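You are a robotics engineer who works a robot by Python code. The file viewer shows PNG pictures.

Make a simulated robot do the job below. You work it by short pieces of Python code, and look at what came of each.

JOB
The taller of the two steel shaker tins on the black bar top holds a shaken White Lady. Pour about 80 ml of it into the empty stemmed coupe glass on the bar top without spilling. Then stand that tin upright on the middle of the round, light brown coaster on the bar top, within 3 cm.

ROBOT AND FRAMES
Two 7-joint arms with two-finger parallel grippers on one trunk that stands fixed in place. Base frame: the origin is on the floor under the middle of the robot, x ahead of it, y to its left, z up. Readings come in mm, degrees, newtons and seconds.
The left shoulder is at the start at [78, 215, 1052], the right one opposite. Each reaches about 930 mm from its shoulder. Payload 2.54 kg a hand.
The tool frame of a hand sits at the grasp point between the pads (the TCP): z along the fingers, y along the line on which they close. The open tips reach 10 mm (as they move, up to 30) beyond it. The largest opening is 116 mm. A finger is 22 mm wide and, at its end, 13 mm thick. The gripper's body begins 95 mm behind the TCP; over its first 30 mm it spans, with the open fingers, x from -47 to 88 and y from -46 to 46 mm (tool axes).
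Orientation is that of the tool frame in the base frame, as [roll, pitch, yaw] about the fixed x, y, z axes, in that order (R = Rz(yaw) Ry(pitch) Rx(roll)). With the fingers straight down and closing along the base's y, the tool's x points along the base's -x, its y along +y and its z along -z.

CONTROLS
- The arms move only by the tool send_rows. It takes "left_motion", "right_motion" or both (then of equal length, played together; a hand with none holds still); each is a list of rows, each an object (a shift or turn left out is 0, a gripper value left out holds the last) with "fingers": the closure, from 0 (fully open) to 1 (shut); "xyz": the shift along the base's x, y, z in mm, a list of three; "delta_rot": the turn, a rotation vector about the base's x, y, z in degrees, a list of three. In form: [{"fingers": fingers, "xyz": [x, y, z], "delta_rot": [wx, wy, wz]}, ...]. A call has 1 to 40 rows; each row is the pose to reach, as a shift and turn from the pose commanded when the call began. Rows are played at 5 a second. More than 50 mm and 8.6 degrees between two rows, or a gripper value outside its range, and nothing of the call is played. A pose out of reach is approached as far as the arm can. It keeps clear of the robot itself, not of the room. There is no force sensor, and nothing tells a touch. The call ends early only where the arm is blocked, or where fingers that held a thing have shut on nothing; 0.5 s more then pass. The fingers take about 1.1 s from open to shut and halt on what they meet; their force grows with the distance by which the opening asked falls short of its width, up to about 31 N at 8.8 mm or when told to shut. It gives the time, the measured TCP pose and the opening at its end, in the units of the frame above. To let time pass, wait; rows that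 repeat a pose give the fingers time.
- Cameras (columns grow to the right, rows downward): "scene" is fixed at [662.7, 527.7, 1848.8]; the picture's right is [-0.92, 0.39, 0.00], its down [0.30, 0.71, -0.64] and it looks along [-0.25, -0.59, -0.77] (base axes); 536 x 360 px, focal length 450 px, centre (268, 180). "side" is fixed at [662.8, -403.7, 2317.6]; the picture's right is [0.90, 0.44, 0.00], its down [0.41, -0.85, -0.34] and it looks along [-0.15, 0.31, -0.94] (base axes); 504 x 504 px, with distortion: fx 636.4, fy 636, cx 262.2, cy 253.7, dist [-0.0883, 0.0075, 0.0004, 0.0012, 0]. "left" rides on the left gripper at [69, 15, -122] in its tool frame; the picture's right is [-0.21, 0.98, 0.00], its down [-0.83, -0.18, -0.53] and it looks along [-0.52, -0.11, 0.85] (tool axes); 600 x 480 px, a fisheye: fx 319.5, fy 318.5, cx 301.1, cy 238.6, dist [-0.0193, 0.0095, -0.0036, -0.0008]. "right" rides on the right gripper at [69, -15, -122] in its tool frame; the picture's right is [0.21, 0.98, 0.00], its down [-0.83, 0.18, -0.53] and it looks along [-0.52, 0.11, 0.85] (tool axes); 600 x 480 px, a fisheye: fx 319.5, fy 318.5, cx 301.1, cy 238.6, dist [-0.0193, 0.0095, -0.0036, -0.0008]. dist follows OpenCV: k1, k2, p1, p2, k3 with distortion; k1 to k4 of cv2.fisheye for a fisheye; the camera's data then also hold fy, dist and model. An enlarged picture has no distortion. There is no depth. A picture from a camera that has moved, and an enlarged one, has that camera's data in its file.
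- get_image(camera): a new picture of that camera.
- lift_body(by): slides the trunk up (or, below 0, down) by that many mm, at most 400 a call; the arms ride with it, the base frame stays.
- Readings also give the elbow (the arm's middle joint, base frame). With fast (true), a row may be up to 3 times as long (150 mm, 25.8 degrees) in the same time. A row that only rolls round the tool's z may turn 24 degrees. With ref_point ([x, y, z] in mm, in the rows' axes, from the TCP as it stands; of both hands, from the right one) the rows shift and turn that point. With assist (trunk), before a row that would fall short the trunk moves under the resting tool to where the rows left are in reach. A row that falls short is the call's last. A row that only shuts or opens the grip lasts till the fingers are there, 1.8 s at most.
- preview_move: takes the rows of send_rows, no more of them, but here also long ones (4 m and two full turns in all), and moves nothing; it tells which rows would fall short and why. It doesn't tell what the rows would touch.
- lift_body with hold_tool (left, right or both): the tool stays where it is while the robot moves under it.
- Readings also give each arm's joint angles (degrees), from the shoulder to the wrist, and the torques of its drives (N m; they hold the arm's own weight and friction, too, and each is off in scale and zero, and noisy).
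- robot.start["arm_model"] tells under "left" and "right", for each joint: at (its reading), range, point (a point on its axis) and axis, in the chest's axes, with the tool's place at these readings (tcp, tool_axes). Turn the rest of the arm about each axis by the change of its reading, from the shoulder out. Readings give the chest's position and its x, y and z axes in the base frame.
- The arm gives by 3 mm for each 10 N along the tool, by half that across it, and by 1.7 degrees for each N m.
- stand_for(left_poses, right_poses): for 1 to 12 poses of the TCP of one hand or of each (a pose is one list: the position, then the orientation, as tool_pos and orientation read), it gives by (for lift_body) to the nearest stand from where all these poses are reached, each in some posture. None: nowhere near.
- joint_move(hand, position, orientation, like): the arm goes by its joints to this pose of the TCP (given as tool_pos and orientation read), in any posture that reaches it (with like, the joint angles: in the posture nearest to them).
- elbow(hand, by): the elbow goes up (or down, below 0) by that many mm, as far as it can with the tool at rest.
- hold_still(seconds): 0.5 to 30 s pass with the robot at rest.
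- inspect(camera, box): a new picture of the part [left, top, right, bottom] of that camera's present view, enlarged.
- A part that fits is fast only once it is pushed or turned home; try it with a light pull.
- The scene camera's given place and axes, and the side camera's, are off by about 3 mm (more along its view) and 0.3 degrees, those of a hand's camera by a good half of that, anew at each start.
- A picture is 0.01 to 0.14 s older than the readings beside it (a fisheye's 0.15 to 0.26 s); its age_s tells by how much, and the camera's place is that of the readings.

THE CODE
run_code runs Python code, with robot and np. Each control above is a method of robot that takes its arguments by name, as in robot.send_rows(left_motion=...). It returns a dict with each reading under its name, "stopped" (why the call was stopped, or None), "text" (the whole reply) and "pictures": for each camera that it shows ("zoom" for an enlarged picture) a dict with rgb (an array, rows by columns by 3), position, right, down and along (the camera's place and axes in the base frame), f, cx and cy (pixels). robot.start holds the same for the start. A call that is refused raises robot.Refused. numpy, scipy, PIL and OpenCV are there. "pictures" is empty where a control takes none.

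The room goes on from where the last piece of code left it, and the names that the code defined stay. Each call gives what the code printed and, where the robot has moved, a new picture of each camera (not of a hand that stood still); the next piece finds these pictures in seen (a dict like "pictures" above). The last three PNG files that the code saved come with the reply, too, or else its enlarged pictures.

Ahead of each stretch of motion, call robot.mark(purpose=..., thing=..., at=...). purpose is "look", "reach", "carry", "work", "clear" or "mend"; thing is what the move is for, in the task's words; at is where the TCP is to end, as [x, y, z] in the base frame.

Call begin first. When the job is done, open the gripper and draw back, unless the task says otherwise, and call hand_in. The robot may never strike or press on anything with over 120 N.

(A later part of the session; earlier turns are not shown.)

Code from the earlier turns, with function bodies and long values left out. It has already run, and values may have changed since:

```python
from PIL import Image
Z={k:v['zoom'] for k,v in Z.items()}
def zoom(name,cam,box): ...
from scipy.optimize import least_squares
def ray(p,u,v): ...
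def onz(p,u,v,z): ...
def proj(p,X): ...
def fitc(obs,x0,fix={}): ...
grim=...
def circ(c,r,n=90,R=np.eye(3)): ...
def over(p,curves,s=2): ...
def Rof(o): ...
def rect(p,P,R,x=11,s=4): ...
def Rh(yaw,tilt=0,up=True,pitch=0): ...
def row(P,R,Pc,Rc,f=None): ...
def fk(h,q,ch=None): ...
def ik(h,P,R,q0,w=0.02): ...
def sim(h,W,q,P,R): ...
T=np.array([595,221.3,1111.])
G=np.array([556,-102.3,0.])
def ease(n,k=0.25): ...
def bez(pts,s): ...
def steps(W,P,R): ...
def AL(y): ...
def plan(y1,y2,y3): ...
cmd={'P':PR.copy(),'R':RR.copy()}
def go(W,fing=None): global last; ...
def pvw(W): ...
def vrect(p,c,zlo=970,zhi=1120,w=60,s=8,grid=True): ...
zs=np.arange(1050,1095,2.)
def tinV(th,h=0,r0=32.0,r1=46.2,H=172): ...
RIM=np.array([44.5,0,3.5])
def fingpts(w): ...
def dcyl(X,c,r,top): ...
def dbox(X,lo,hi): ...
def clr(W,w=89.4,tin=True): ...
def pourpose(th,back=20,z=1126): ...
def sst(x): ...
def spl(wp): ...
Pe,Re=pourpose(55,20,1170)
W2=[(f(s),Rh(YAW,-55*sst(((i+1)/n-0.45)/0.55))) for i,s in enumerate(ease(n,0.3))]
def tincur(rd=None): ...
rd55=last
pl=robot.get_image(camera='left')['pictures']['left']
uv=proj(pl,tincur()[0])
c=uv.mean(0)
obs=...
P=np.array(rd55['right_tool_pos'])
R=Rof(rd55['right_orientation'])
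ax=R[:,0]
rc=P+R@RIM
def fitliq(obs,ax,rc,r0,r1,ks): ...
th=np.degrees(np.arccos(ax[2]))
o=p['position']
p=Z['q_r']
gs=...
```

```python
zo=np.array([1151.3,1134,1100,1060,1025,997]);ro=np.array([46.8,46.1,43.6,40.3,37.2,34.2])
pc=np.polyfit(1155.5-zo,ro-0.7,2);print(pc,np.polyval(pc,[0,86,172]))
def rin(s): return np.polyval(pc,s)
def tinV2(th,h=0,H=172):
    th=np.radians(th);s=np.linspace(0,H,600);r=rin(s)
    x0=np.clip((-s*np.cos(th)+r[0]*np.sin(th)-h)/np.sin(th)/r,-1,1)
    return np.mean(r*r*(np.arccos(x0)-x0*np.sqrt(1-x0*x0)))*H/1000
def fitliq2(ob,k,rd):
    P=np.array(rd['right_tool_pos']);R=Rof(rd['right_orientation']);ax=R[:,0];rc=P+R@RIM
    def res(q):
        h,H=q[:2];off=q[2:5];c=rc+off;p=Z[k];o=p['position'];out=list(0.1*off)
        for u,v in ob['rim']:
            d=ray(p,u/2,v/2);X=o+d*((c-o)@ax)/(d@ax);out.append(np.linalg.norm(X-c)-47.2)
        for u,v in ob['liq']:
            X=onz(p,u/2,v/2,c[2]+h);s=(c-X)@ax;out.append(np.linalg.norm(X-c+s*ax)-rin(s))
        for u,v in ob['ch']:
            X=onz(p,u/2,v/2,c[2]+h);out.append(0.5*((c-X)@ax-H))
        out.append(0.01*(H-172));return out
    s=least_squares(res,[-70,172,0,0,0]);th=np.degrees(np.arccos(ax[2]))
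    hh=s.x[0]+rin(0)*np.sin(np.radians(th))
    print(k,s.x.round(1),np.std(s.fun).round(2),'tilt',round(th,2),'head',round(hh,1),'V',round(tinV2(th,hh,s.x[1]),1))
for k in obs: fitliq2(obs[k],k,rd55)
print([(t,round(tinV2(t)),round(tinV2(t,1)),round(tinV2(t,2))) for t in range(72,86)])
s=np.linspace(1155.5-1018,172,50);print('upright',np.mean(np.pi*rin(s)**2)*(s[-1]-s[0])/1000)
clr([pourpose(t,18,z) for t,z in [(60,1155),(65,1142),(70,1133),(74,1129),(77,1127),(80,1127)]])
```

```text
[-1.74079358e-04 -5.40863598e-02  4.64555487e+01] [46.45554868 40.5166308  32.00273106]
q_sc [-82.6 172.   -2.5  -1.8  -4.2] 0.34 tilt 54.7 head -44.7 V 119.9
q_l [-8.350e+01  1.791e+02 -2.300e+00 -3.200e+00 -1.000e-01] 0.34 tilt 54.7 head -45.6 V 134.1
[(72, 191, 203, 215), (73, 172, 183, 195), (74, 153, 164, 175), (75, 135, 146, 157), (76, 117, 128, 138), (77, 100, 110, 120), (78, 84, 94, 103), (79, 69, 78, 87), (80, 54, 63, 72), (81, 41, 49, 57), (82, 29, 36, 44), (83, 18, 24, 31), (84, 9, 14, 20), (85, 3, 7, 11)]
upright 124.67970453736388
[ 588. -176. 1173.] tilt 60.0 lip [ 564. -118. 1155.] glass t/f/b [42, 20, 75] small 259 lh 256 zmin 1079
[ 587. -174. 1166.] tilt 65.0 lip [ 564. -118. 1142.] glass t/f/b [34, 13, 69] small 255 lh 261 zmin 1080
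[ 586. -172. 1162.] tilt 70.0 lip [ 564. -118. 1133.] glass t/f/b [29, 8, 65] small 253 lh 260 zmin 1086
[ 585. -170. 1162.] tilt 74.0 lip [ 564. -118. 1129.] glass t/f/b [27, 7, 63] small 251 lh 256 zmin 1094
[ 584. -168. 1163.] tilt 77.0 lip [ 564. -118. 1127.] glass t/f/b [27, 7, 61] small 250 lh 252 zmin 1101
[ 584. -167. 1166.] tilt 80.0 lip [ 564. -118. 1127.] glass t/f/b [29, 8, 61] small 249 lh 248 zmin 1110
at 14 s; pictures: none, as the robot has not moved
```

```python
ths=[56,58.5,62,65.5,68.5,71,72.8,74,74.8]+list(np.linspace(75.3,80.2,14))
def lipz(t): return float(np.interp(t,[55,60,65,70,74,77,85],[1170,1157,1146,1137,1133,1131,1130]))
def bk(t): return float(np.interp(t,[55,70],[20,17]))
W3=[pourpose(t,bk(t),lipz(t)) for t in ths]
pv=pvw(W3);print(pv,steps(W3,cmd['P'],cmd['R']))
if 'every row' in pv:
    robot.mark(purpose='work',thing='pour the White Lady into the coupe glass',at=[float(v) for v in W3[-1][0]])
    go(W3)
    Image.fromarray(over(zoom('s_sc','scene',[150,125,250,225]),tincur()[:1])).save('a.png')
    Image.fromarray(over(zoom('s_l','left',[35,215,165,360]),tincur()[:1])).save('b.png')
    Image.fromarray(over(zoom('s_r','right',[40,0,240,200]),tincur()[2:])).save('c.png')
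```

```text
every row is in reach [4.9 3.5]
time_s: 18.8
left_tool_pos: [441.4, 193.7, 1306.4]
left_orientation: [-180.0, 0.1, 180.0]
left_gripper_width: 115.8
left_joint angles: [168.4, 16.8, -144.9, 62.9, -22.6, 115.2, -156.7]
left_joint torques: [11.47, -2.14, 1.86, -7.12, 0.13, -0.17, 0.13]
left_elbow: [160.5, 308.8, 1380.6]
right_tool_pos: [583.6, -166.6, 1169.6]
right_orientation: [90.1, -10.0, 116.0]
right_gripper_width: 89.4
right_joint angles: [150.5, 68.7, -133.1, 131.2, 22.5, -28.3, -168.3]
right_joint torques: [12.42, -6.83, 9.09, -5.63, -1.2, 0.05, 0.03]
right_elbow: [159.5, -533.4, 1168.8]
right joints allow a turn about the tool's z of: [360.0, -20.0]
trunk travel left (down, up): [-289.0, 0.0]
chest position: [48.2, 0.1, 1052.9]
chest axes: [[1.0, 0.0, -0.0003], [0.0, 1.0, 0.0002], [0.0003, -0.0002, 1.0]]
err [ 0.6 -0.9  0.3] [0.14 0.18 0.02]
at 22 s; pictures: scene, right, side, a.png, b.png, c.png
```

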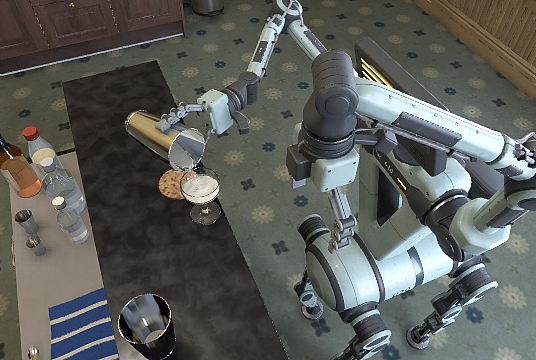

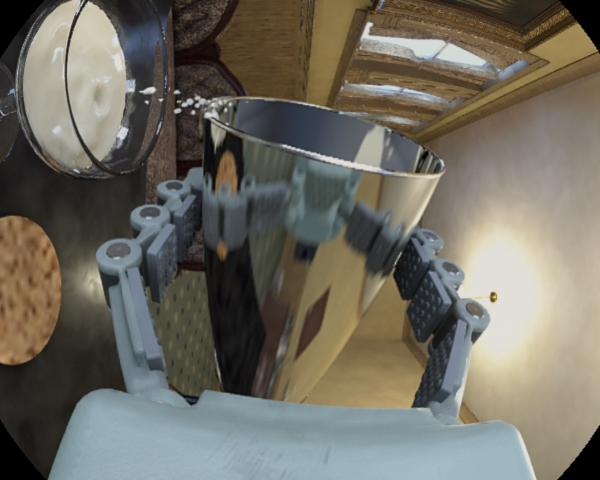

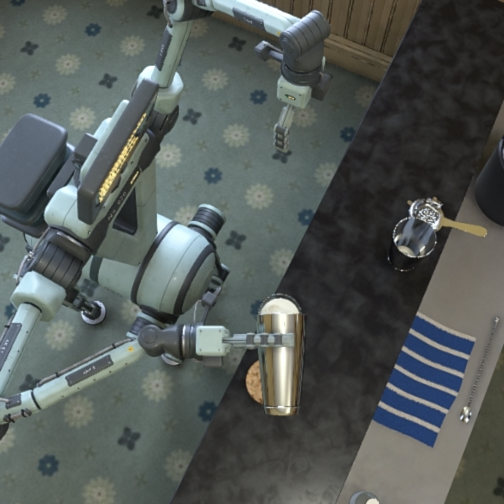

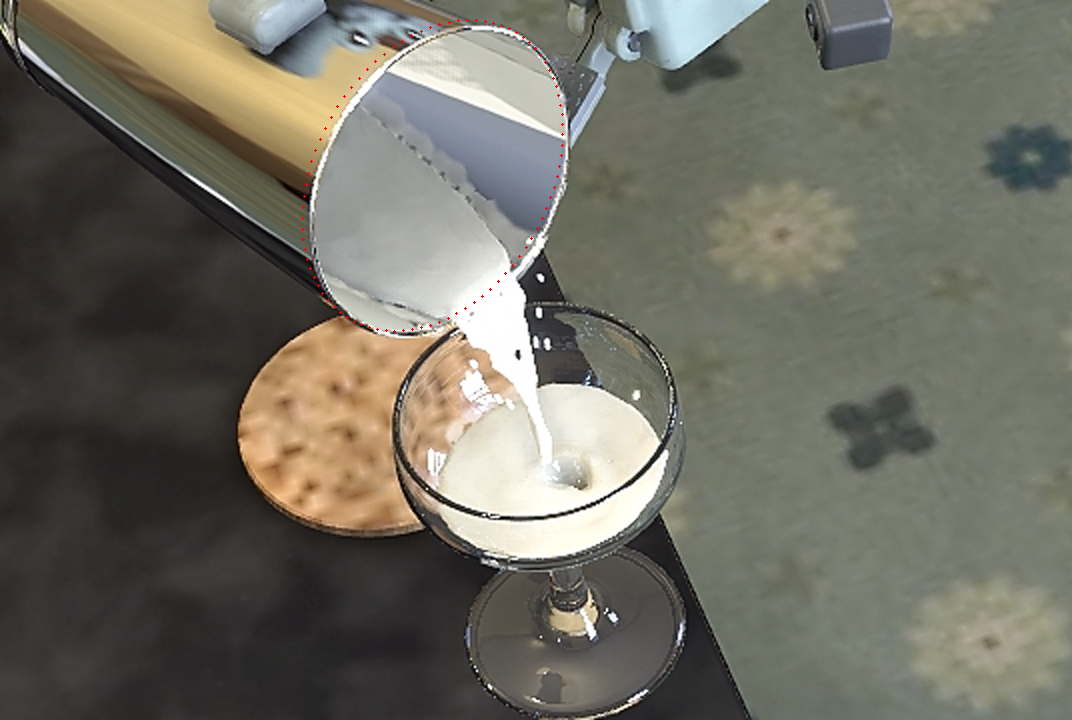

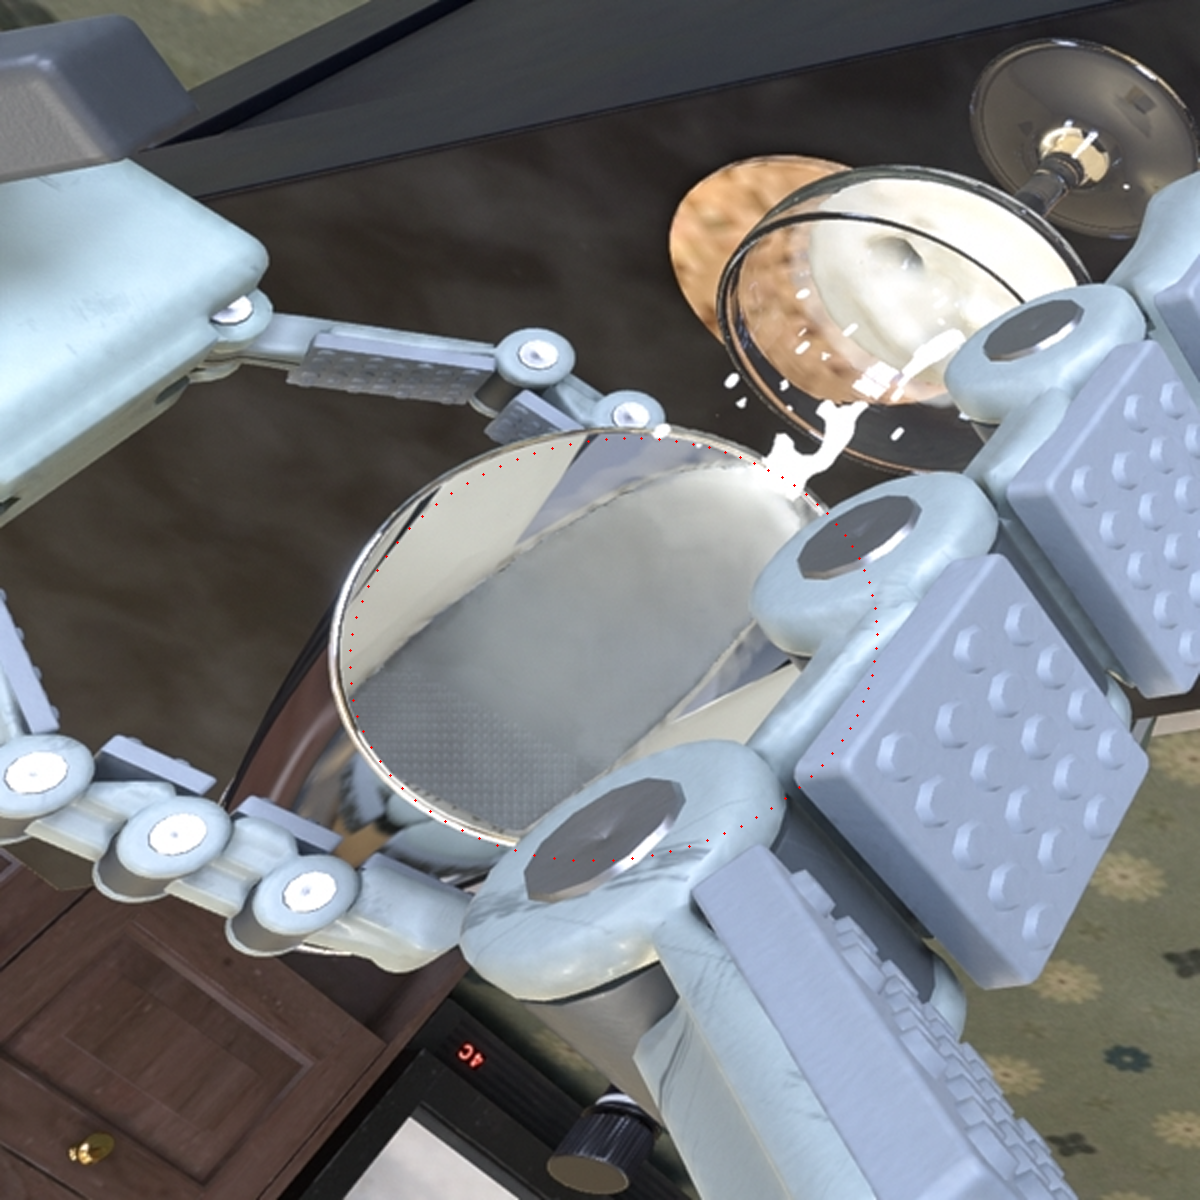

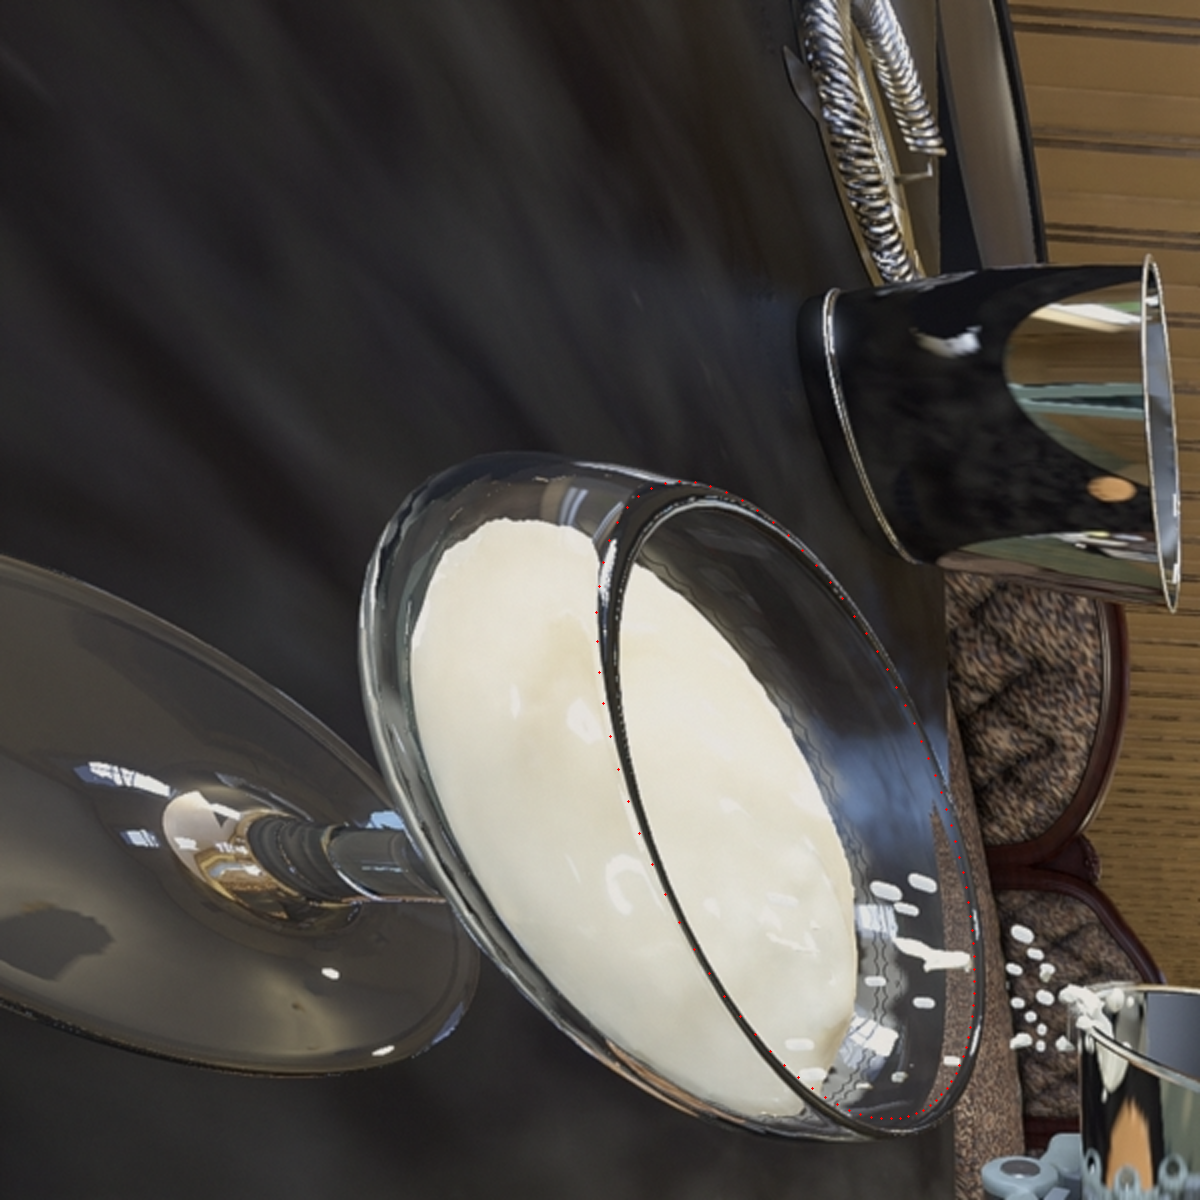

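```python
zoom('t_r','right',[40,0,240,200]);zoom('t_sc','scene',[170,155,236,221])
Image.fromarray(over(Z['t_sc'],tincur()[2:])).save('a.png')
Image.fromarray(over(Z['t_r'],tincur()[2:])).save('b.png')
Image.fromarray(vrect(Z['t_r'],G,zlo=1010,zhi=1150)).save('c.png')
print(Z['t_r']['position'])
```

```text
[ 442.4 -158.3 1167.3]
at 28 s; pictures: a.png, b.png, c.png
```

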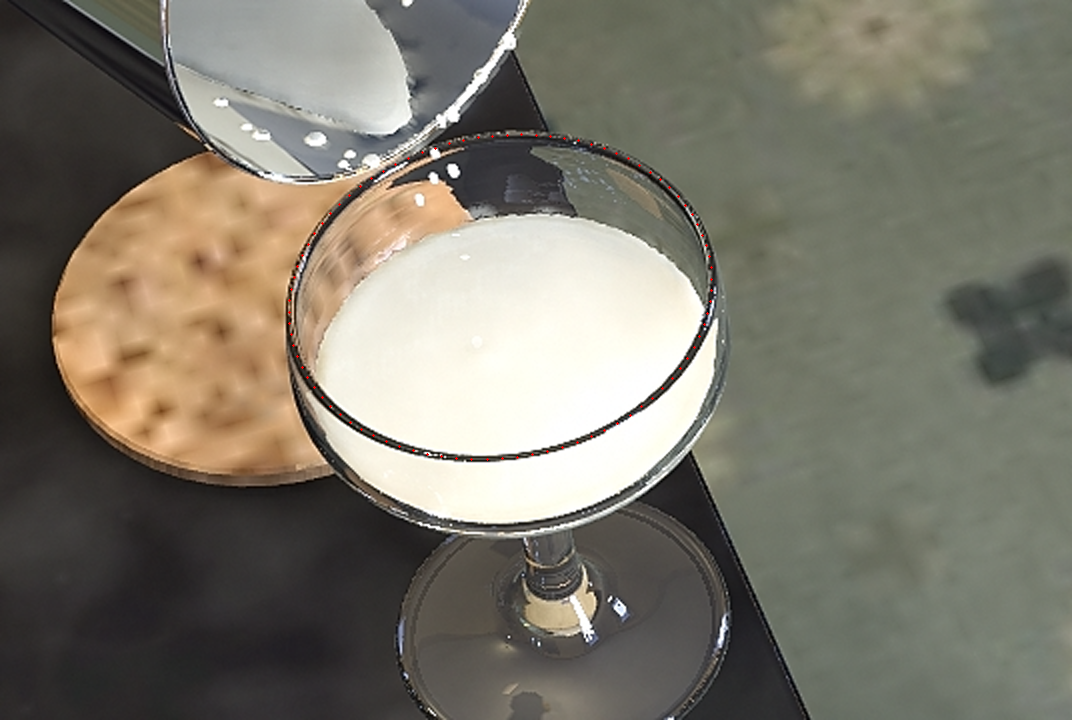

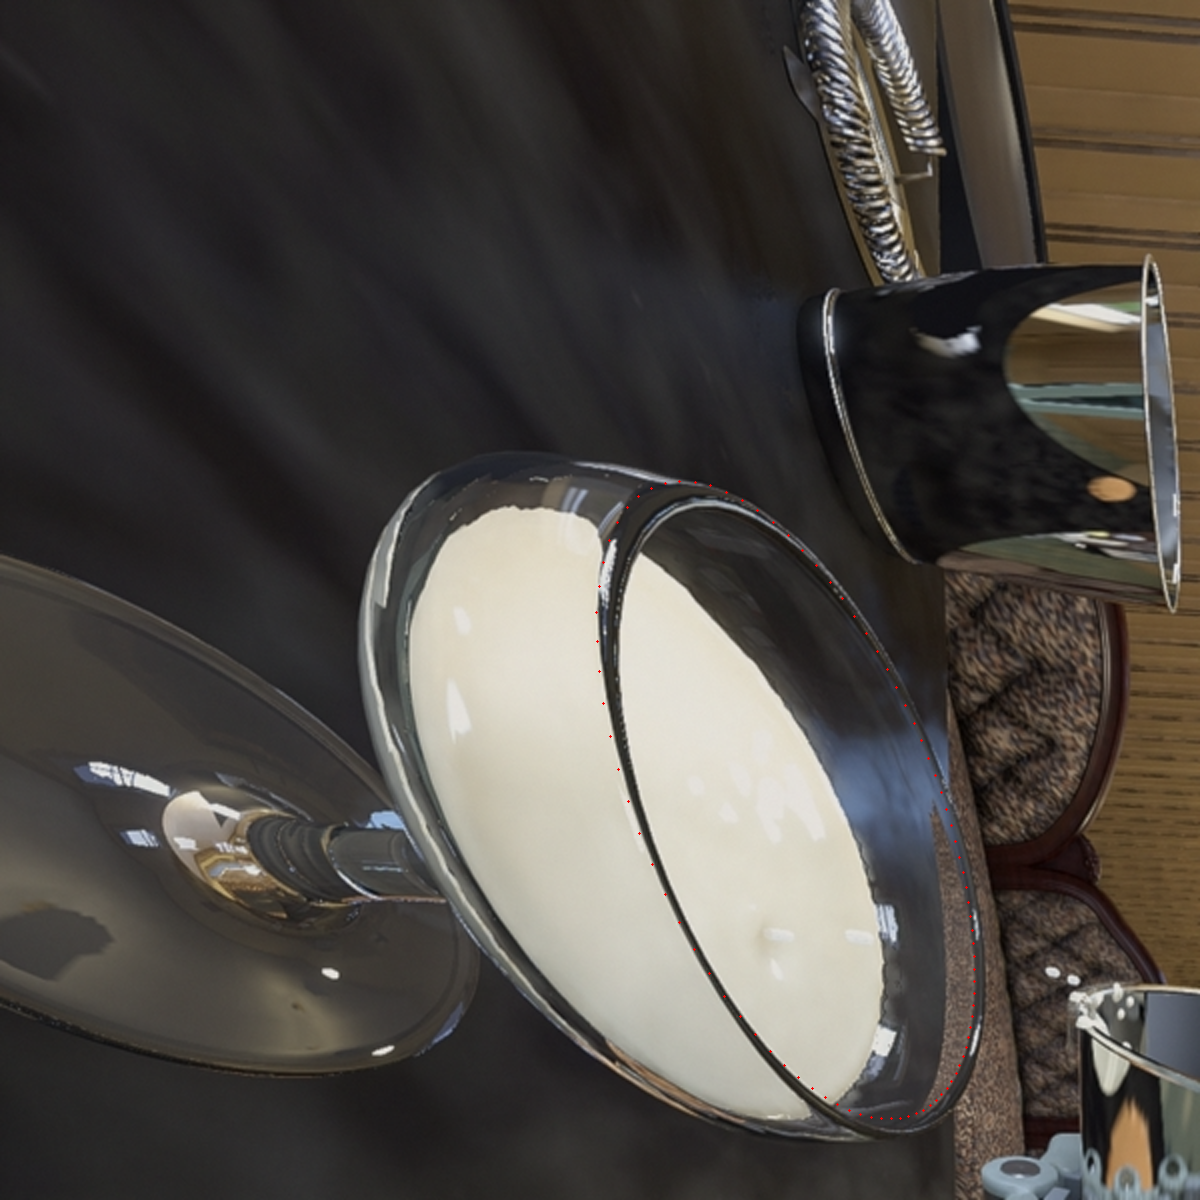

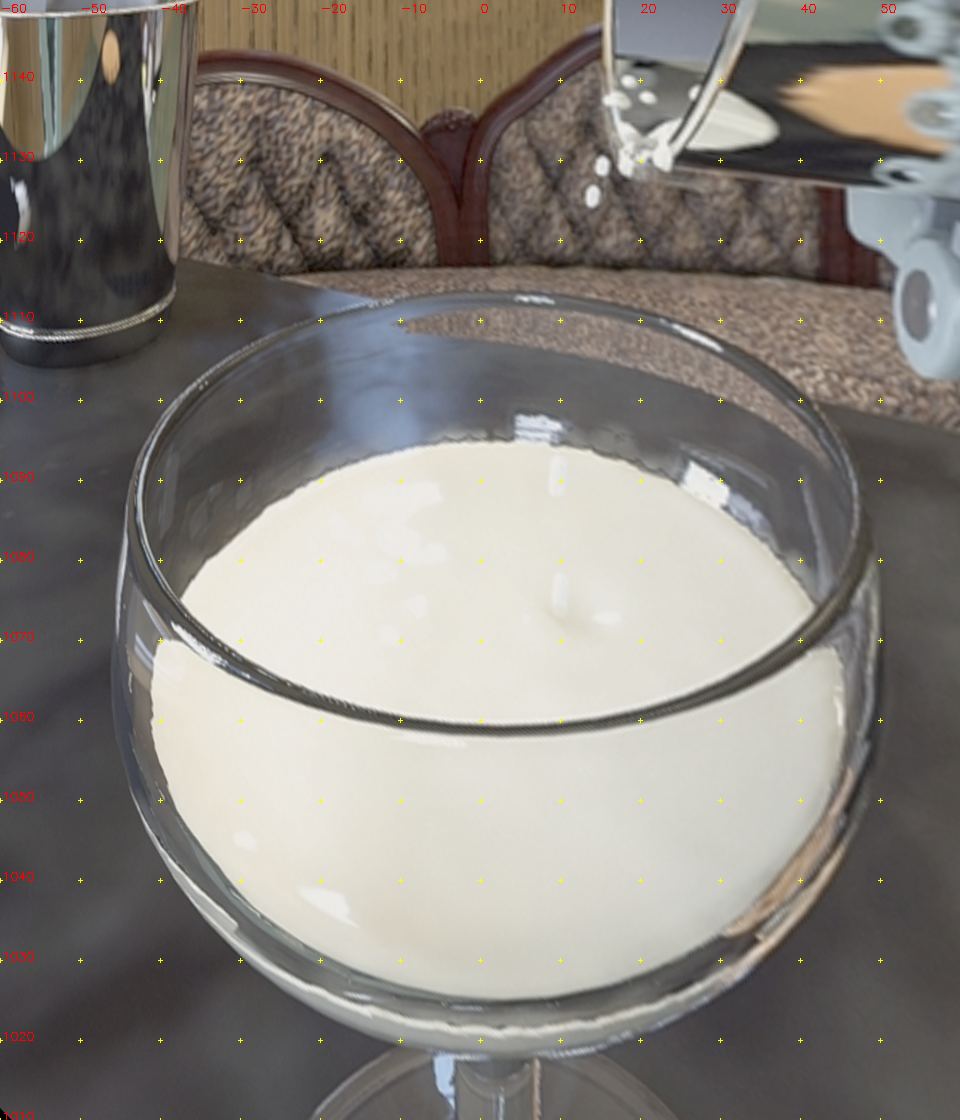

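```python
half=lambda pts:[(u/2,v/2) for u,v in pts]
oz=np.array([1048.7,1049.2,1050.5,1052,1054,1056,1058,1060,1062,1064,1066,1068,1070,1072,1074,1078,1086,1094]);orr=np.array([0,7,14,19.5,24,28.2,31.8,34.5,36.7,38.5,40.1,41.4,42.5,43.2,43.7,44,43.7,42.7])
def bowl(t):
    dz=np.gradient(oz);dr=np.gradient(orr);n=np.hypot(dz,dr);iz=oz+t*dr/n;ir=np.maximum(0,orr-t*dz/n);return iz,ir
def bowlV(z,t=1.8):
    iz,ir=bowl(t);zz=np.linspace(iz[0],z,300);return np.mean(np.pi*np.interp(zz,iz,ir)**2)*(z-iz[0])/1000
def level(k,rimp,liqp):
    q,e=fitc({k:half(rimp)},[556,-102,1094,42],fix={2:1094});print(k,'rim',q,e)
    print('  free',fitc({k:half(liqp)},[556,-102,1072,40],fix={0:q[0],1:q[1]}))
    for r in (39,40,41):
        l,e=fitc({k:half(liqp)},[556,-102,1072,40],fix={0:q[0],1:q[1],3:r});print('  ',l,e,[round(bowlV(l[2],t),1) for t in (1.5,2,2.5,3)])
rim_sc=[(289,315),(315,235),(390,170),(450,142),(525,133),(620,155),(690,215),(713,290),(680,372),(590,437),(480,459),(380,438),(310,380)]
rim_r=[(700,493),(790,538),(870,635),(935,770),(970,880),(980,990),(965,1085),(900,1127),(820,1100),(740,1010),(680,915),(635,800),(610,660),(620,550)]
level('t_sc',rim_sc,[(318,360),(340,305),(400,250),(470,222),(540,215),(610,226),(670,258),(700,300)])
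level('t_r',rim_r,[(640,553),(700,605),(760,670),(810,745),(850,830),(875,920),(882,990),(868,1060),(835,1103)])
ls=[(440,550),(413,625),(412,700),(440,790),(490,885),(560,975),(640,1050),(720,1100),(790,1118)]
print(zs);print(np.array([min(np.linalg.norm(onz(Z['t_r'],u/2,v/2,z)[:2]-[557,-103]) for u,v in ls) for z in zs]).round(1))
os_=[(420,485),(375,550),(358,640),(375,760),(420,865),(480,955),(570,1040),(680,1108),(800,1140)]
print(np.array([min(np.linalg.norm(onz(Z['t_r'],u/2,v/2,z)[:2]-[557,-103]) for u,v in os_) for z in zs]).round(1))
zoom('u_r','right',[40,0,240,200]);zoom('u_sc','scene',[170,155,236,221]);zoom('u_l','left',[35,215,165,360])
for k,n_ in (('u_sc','a'),('u_r','b'),('u_l','c')): Image.fromarray(over(Z[k],[])).save(n_+'.png')
```

```text
t_sc rim [ 555.8 -102.2 1094.    41.9] 0.29
  free (array([ 555.8, -102.2, 1070.8,   40.4]), np.float64(0.22))
   [ 555.8 -102.2 1072.8   39. ] 0.47 [np.float64(74.3), np.float64(70.7), np.float64(67.2), np.float64(63.8)]
   [ 555.8 -102.2 1071.3   40. ] 0.23 [np.float64(66.2), np.float64(62.8), np.float64(59.4), np.float64(56.2)]
   [ 555.8 -102.2 1069.9   41. ] 0.28 [np.float64(58.8), np.float64(55.5), np.float64(52.4), np.float64(49.4)]
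t_r rim [ 558.4 -102.9 1094.    43. ] 0.5
  free (array([ 558.4, -102.9, 1069.7,   42. ]), np.float64(0.41))
   [ 558.4 -102.9 1071.9   39. ] 0.92 [np.float64(69.4), np.float64(65.9), np.float64(62.5), np.float64(59.2)]
   [ 558.4 -102.9 1071.2   40. ] 0.67 [np.float64(65.6), np.float64(62.2), np.float64(58.9), np.float64(55.7)]
   [ 558.4 -102.9 1070.5   41. ] 0.47 [np.float64(61.9), np.float64(58.6), np.float64(55.4), np.float64(52.3)]
[1050. 1052. 1054. 1056. 1058. 1060. 1062. 1064. 1066. 1068. 1070. 1072.
 1074. 1076. 1078. 1080. 1082. 1084. 1086. 1088. 1090. 1092. 1094.]
[21.3 23.1 24.9 26.7 28.5 30.3 32.1 33.8 35.4 37.1 38.8 40.2 41.4 41.8
 41.9 42.2 42.7 43.3 44.1 45.  46.  47.2 48.4]
[28.5 30.1 31.7 33.3 34.9 36.5 38.  39.3 40.7 41.7 42.8 43.6 44.3 45.2
 45.9 46.  46.2 46.6 47.1 47.8 48.6 49.6 50.7]
at 30 s; pictures: a.png, b.png, c.png
```

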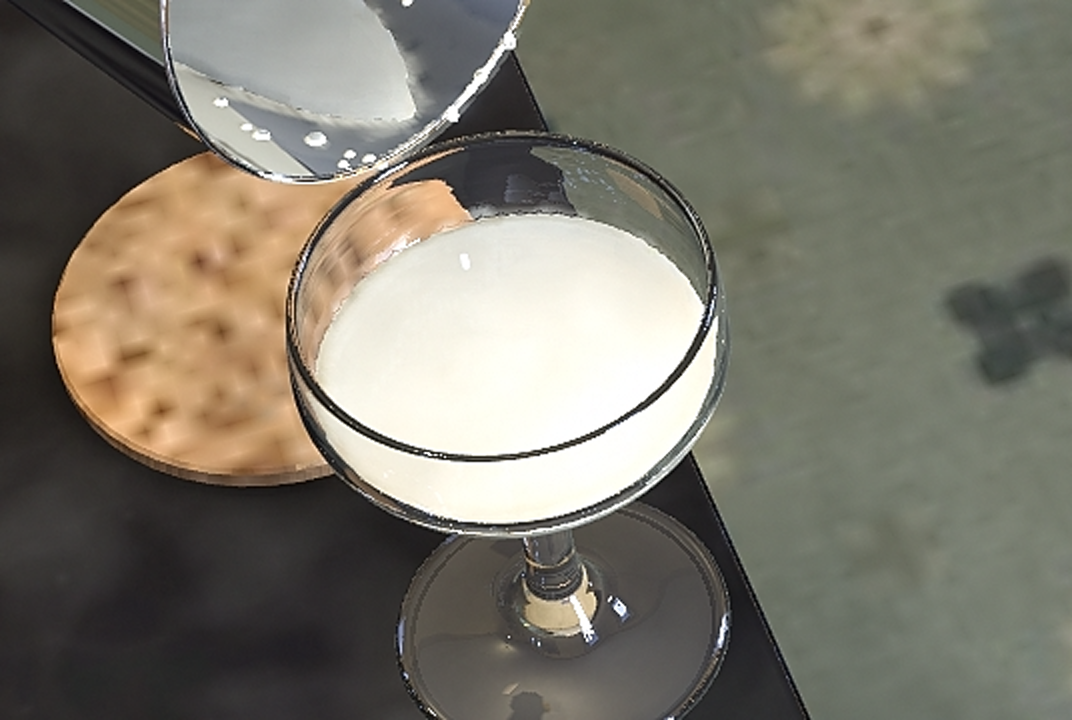

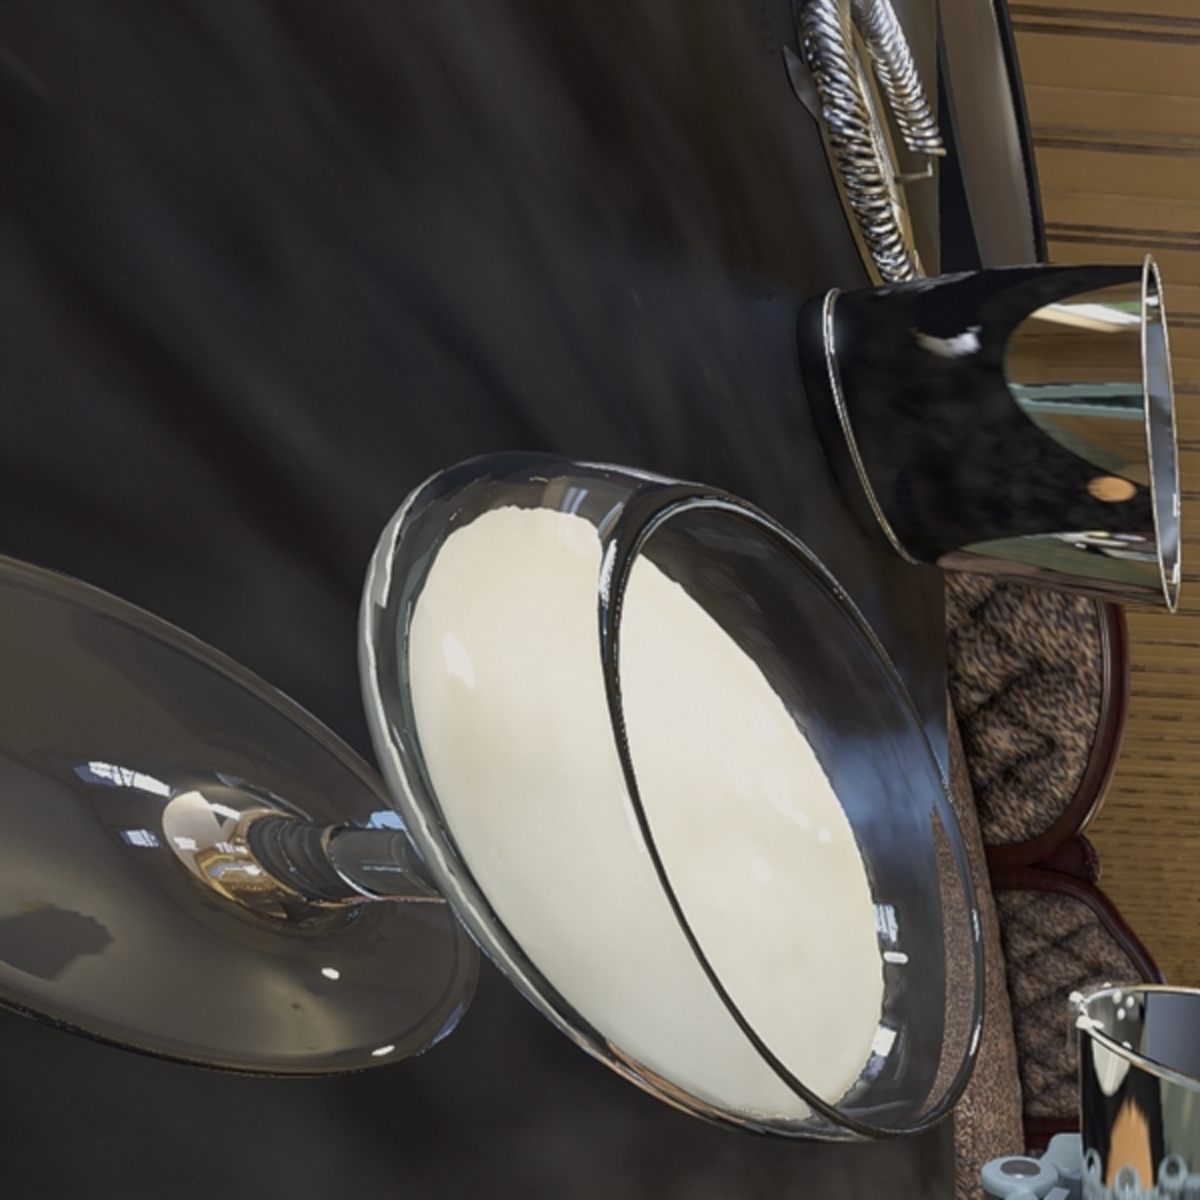

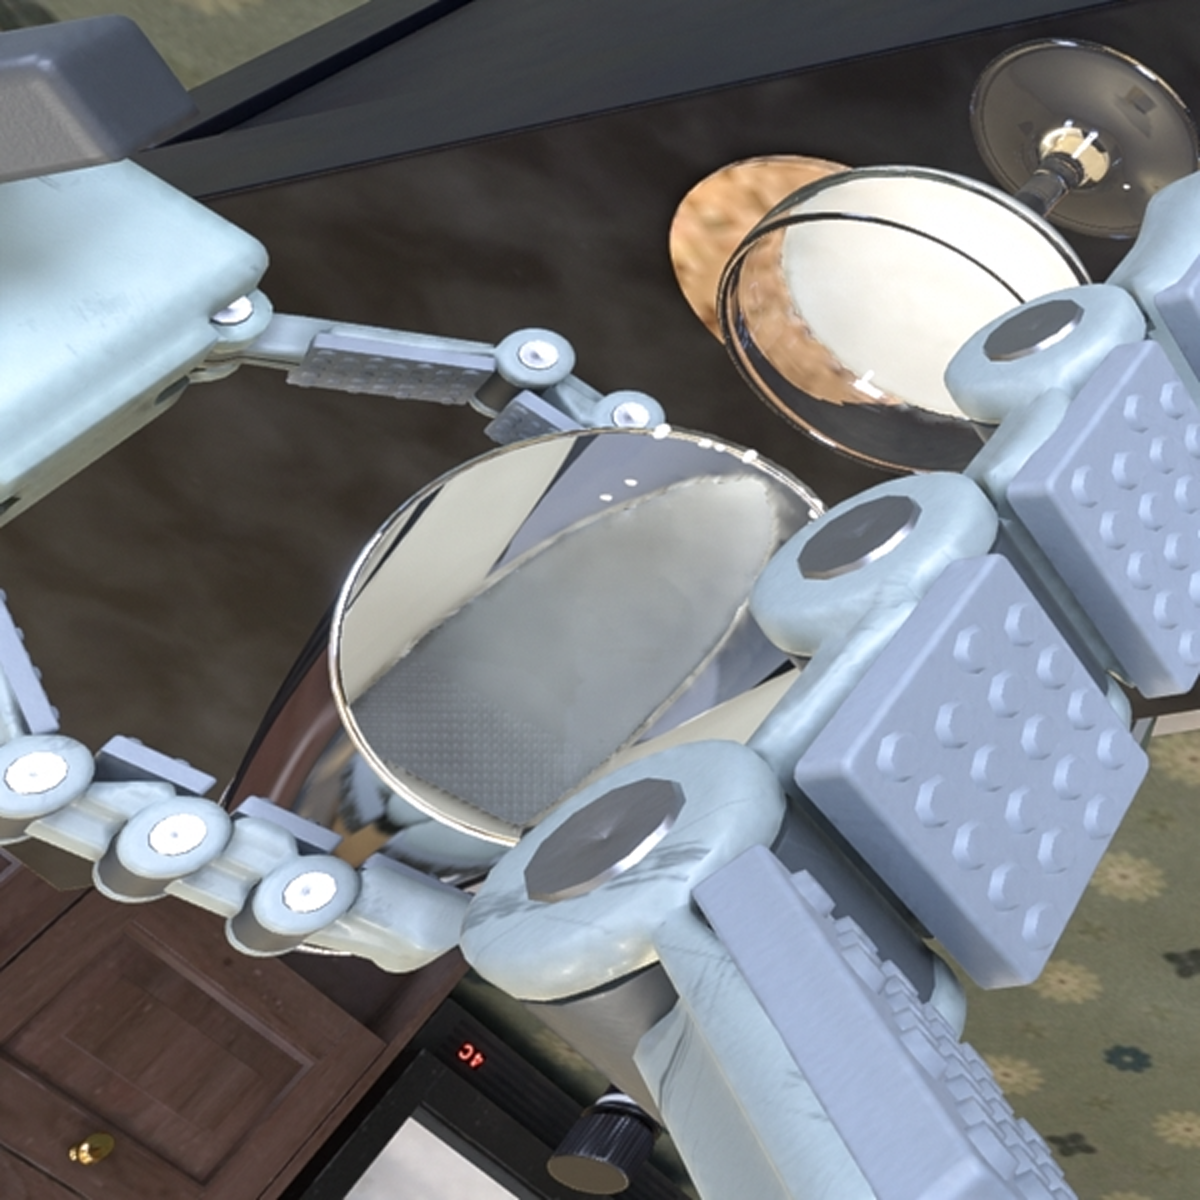

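```python
rd80=last
ob=dict(rim=[(335,650),(355,570),(430,490),(530,445),(630,429),(720,443),(790,480),(820,510),(520,840),(440,810),(375,755),(345,705)],
 liq=[(352,710),(410,645),(490,578),(570,527),(650,492),(720,476),(775,520),(740,612),(690,680),(630,742),(580,787)],ch=[])
fitliq2(ob,'u_l',rd80)
# refine glass bottom from the stem-top ring seen in the empty bowl
for k,(u,v) in {'si_gl':(249.5,134.5),'r_gl':(418,312),'sc_gl':(300,190),'q_r':(283,402)}.items():
    p=Z[k];d=ray(p,u,v);o=p['position']
    if k in grim: q,e=fitc({k:grim[k]},[556,-102,1094,42],fix={2:1094})
    else: q=[556,-102.3]
    t=(np.array(q[:2])-o[:2])@d[:2]/(d[:2]@d[:2]);print(k,q,(o+t*d).round(1))
print([(z,round(bowlV(z,1.5),1)) for z in (1071,1072,1073,1074,1075,1094)])
```

```text
u_l [-46.1 172.   -2.   -3.1  -2. ] 0.45 tilt 80.0 head -0.3 V 51.7
si_gl [ 556.  -102.5 1094.    42. ] [ 555.8 -102.6 1051. ]
r_gl [ 556.2 -102.7 1094.    41.6] [ 555.7 -101.8 1048.2]
sc_gl [ 555.6 -102.1 1094.    41.8] [ 555.2 -102.  1047.7]
q_r [556, -102.3] [ 556.3 -102.8 1046.4]
[(1071, np.float64(64.6)), (1072, np.float64(70.0)), (1073, np.float64(75.4)), (1074, np.float64(81.0)), (1075, np.float64(86.6)), (1094, np.float64(192.1))]
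at 30 s; pictures: none, as the robot has not moved
```

```python
W4=[pourpose(t,17,lipz(t)) for t in (80.5,80.85,81.1,81.25)]
robot.mark(purpose='work',thing='pour the White Lady into the coupe glass',at=[float(v) for v in W4[-1][0]])
go(W4)
```

```text
time_s: 31.2
left_tool_pos: [441.4, 193.8, 1306.4]
left_orientation: [-180.0, 0.1, 180.0]
left_gripper_width: 115.8
left_joint angles: [168.4, 16.8, -144.9, 62.9, -22.6, 115.2, -156.7]
left_joint torques: [11.67, -2.15, 1.64, -6.96, 0.12, -0.15, 0.1]
left_elbow: [160.5, 308.8, 1380.6]
right_tool_pos: [582.3, -164.9, 1170.1]
right_orientation: [89.9, -8.9, 116.2]
right_gripper_width: 89.4
right_joint angles: [150.4, 68.5, -133.0, 131.2, 21.8, -28.5, -168.7]
right_joint torques: [11.98, -7.32, 8.65, -5.51, -1.17, 0.02, 0.07]
right_elbow: [160.2, -537.7, 1169.2]
right joints allow a turn about the tool's z of: [360.0, -20.0]
trunk travel left (down, up): [-289.0, 0.0]
chest position: [48.2, 0.1, 1052.9]
chest axes: [[1.0, 0.0, -0.0003], [0.0, 1.0, 0.0001], [0.0003, -0.0001, 1.0]]
err [-0.4  0.2 -0.1] [ 0.18 -0.02  0.18]
at 32 s; pictures: scene, side
```

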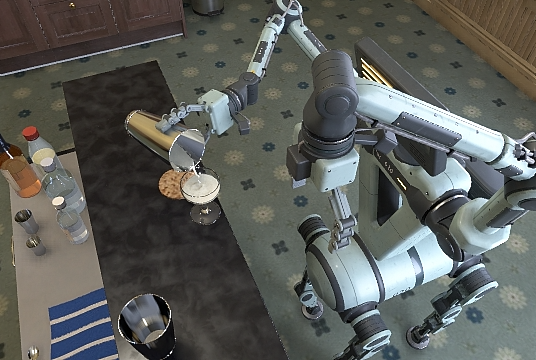

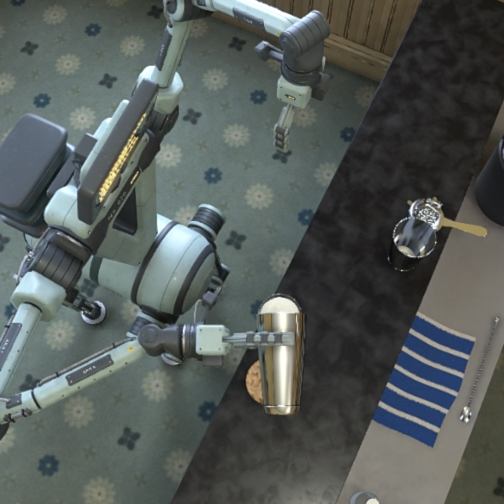

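```python
zoom('v_l','left',[35,215,165,360]);zoom('v_r','right',[40,0,240,200]);zoom('v_sc','scene',[170,155,236,221])
for k,n_ in (('v_sc','a'),('v_r','b'),('v_l','c')): Image.fromarray(over(Z[k],[])).save(n_+'.png')
```

```text
at 38 s; pictures: a.png, b.png, c.png
```

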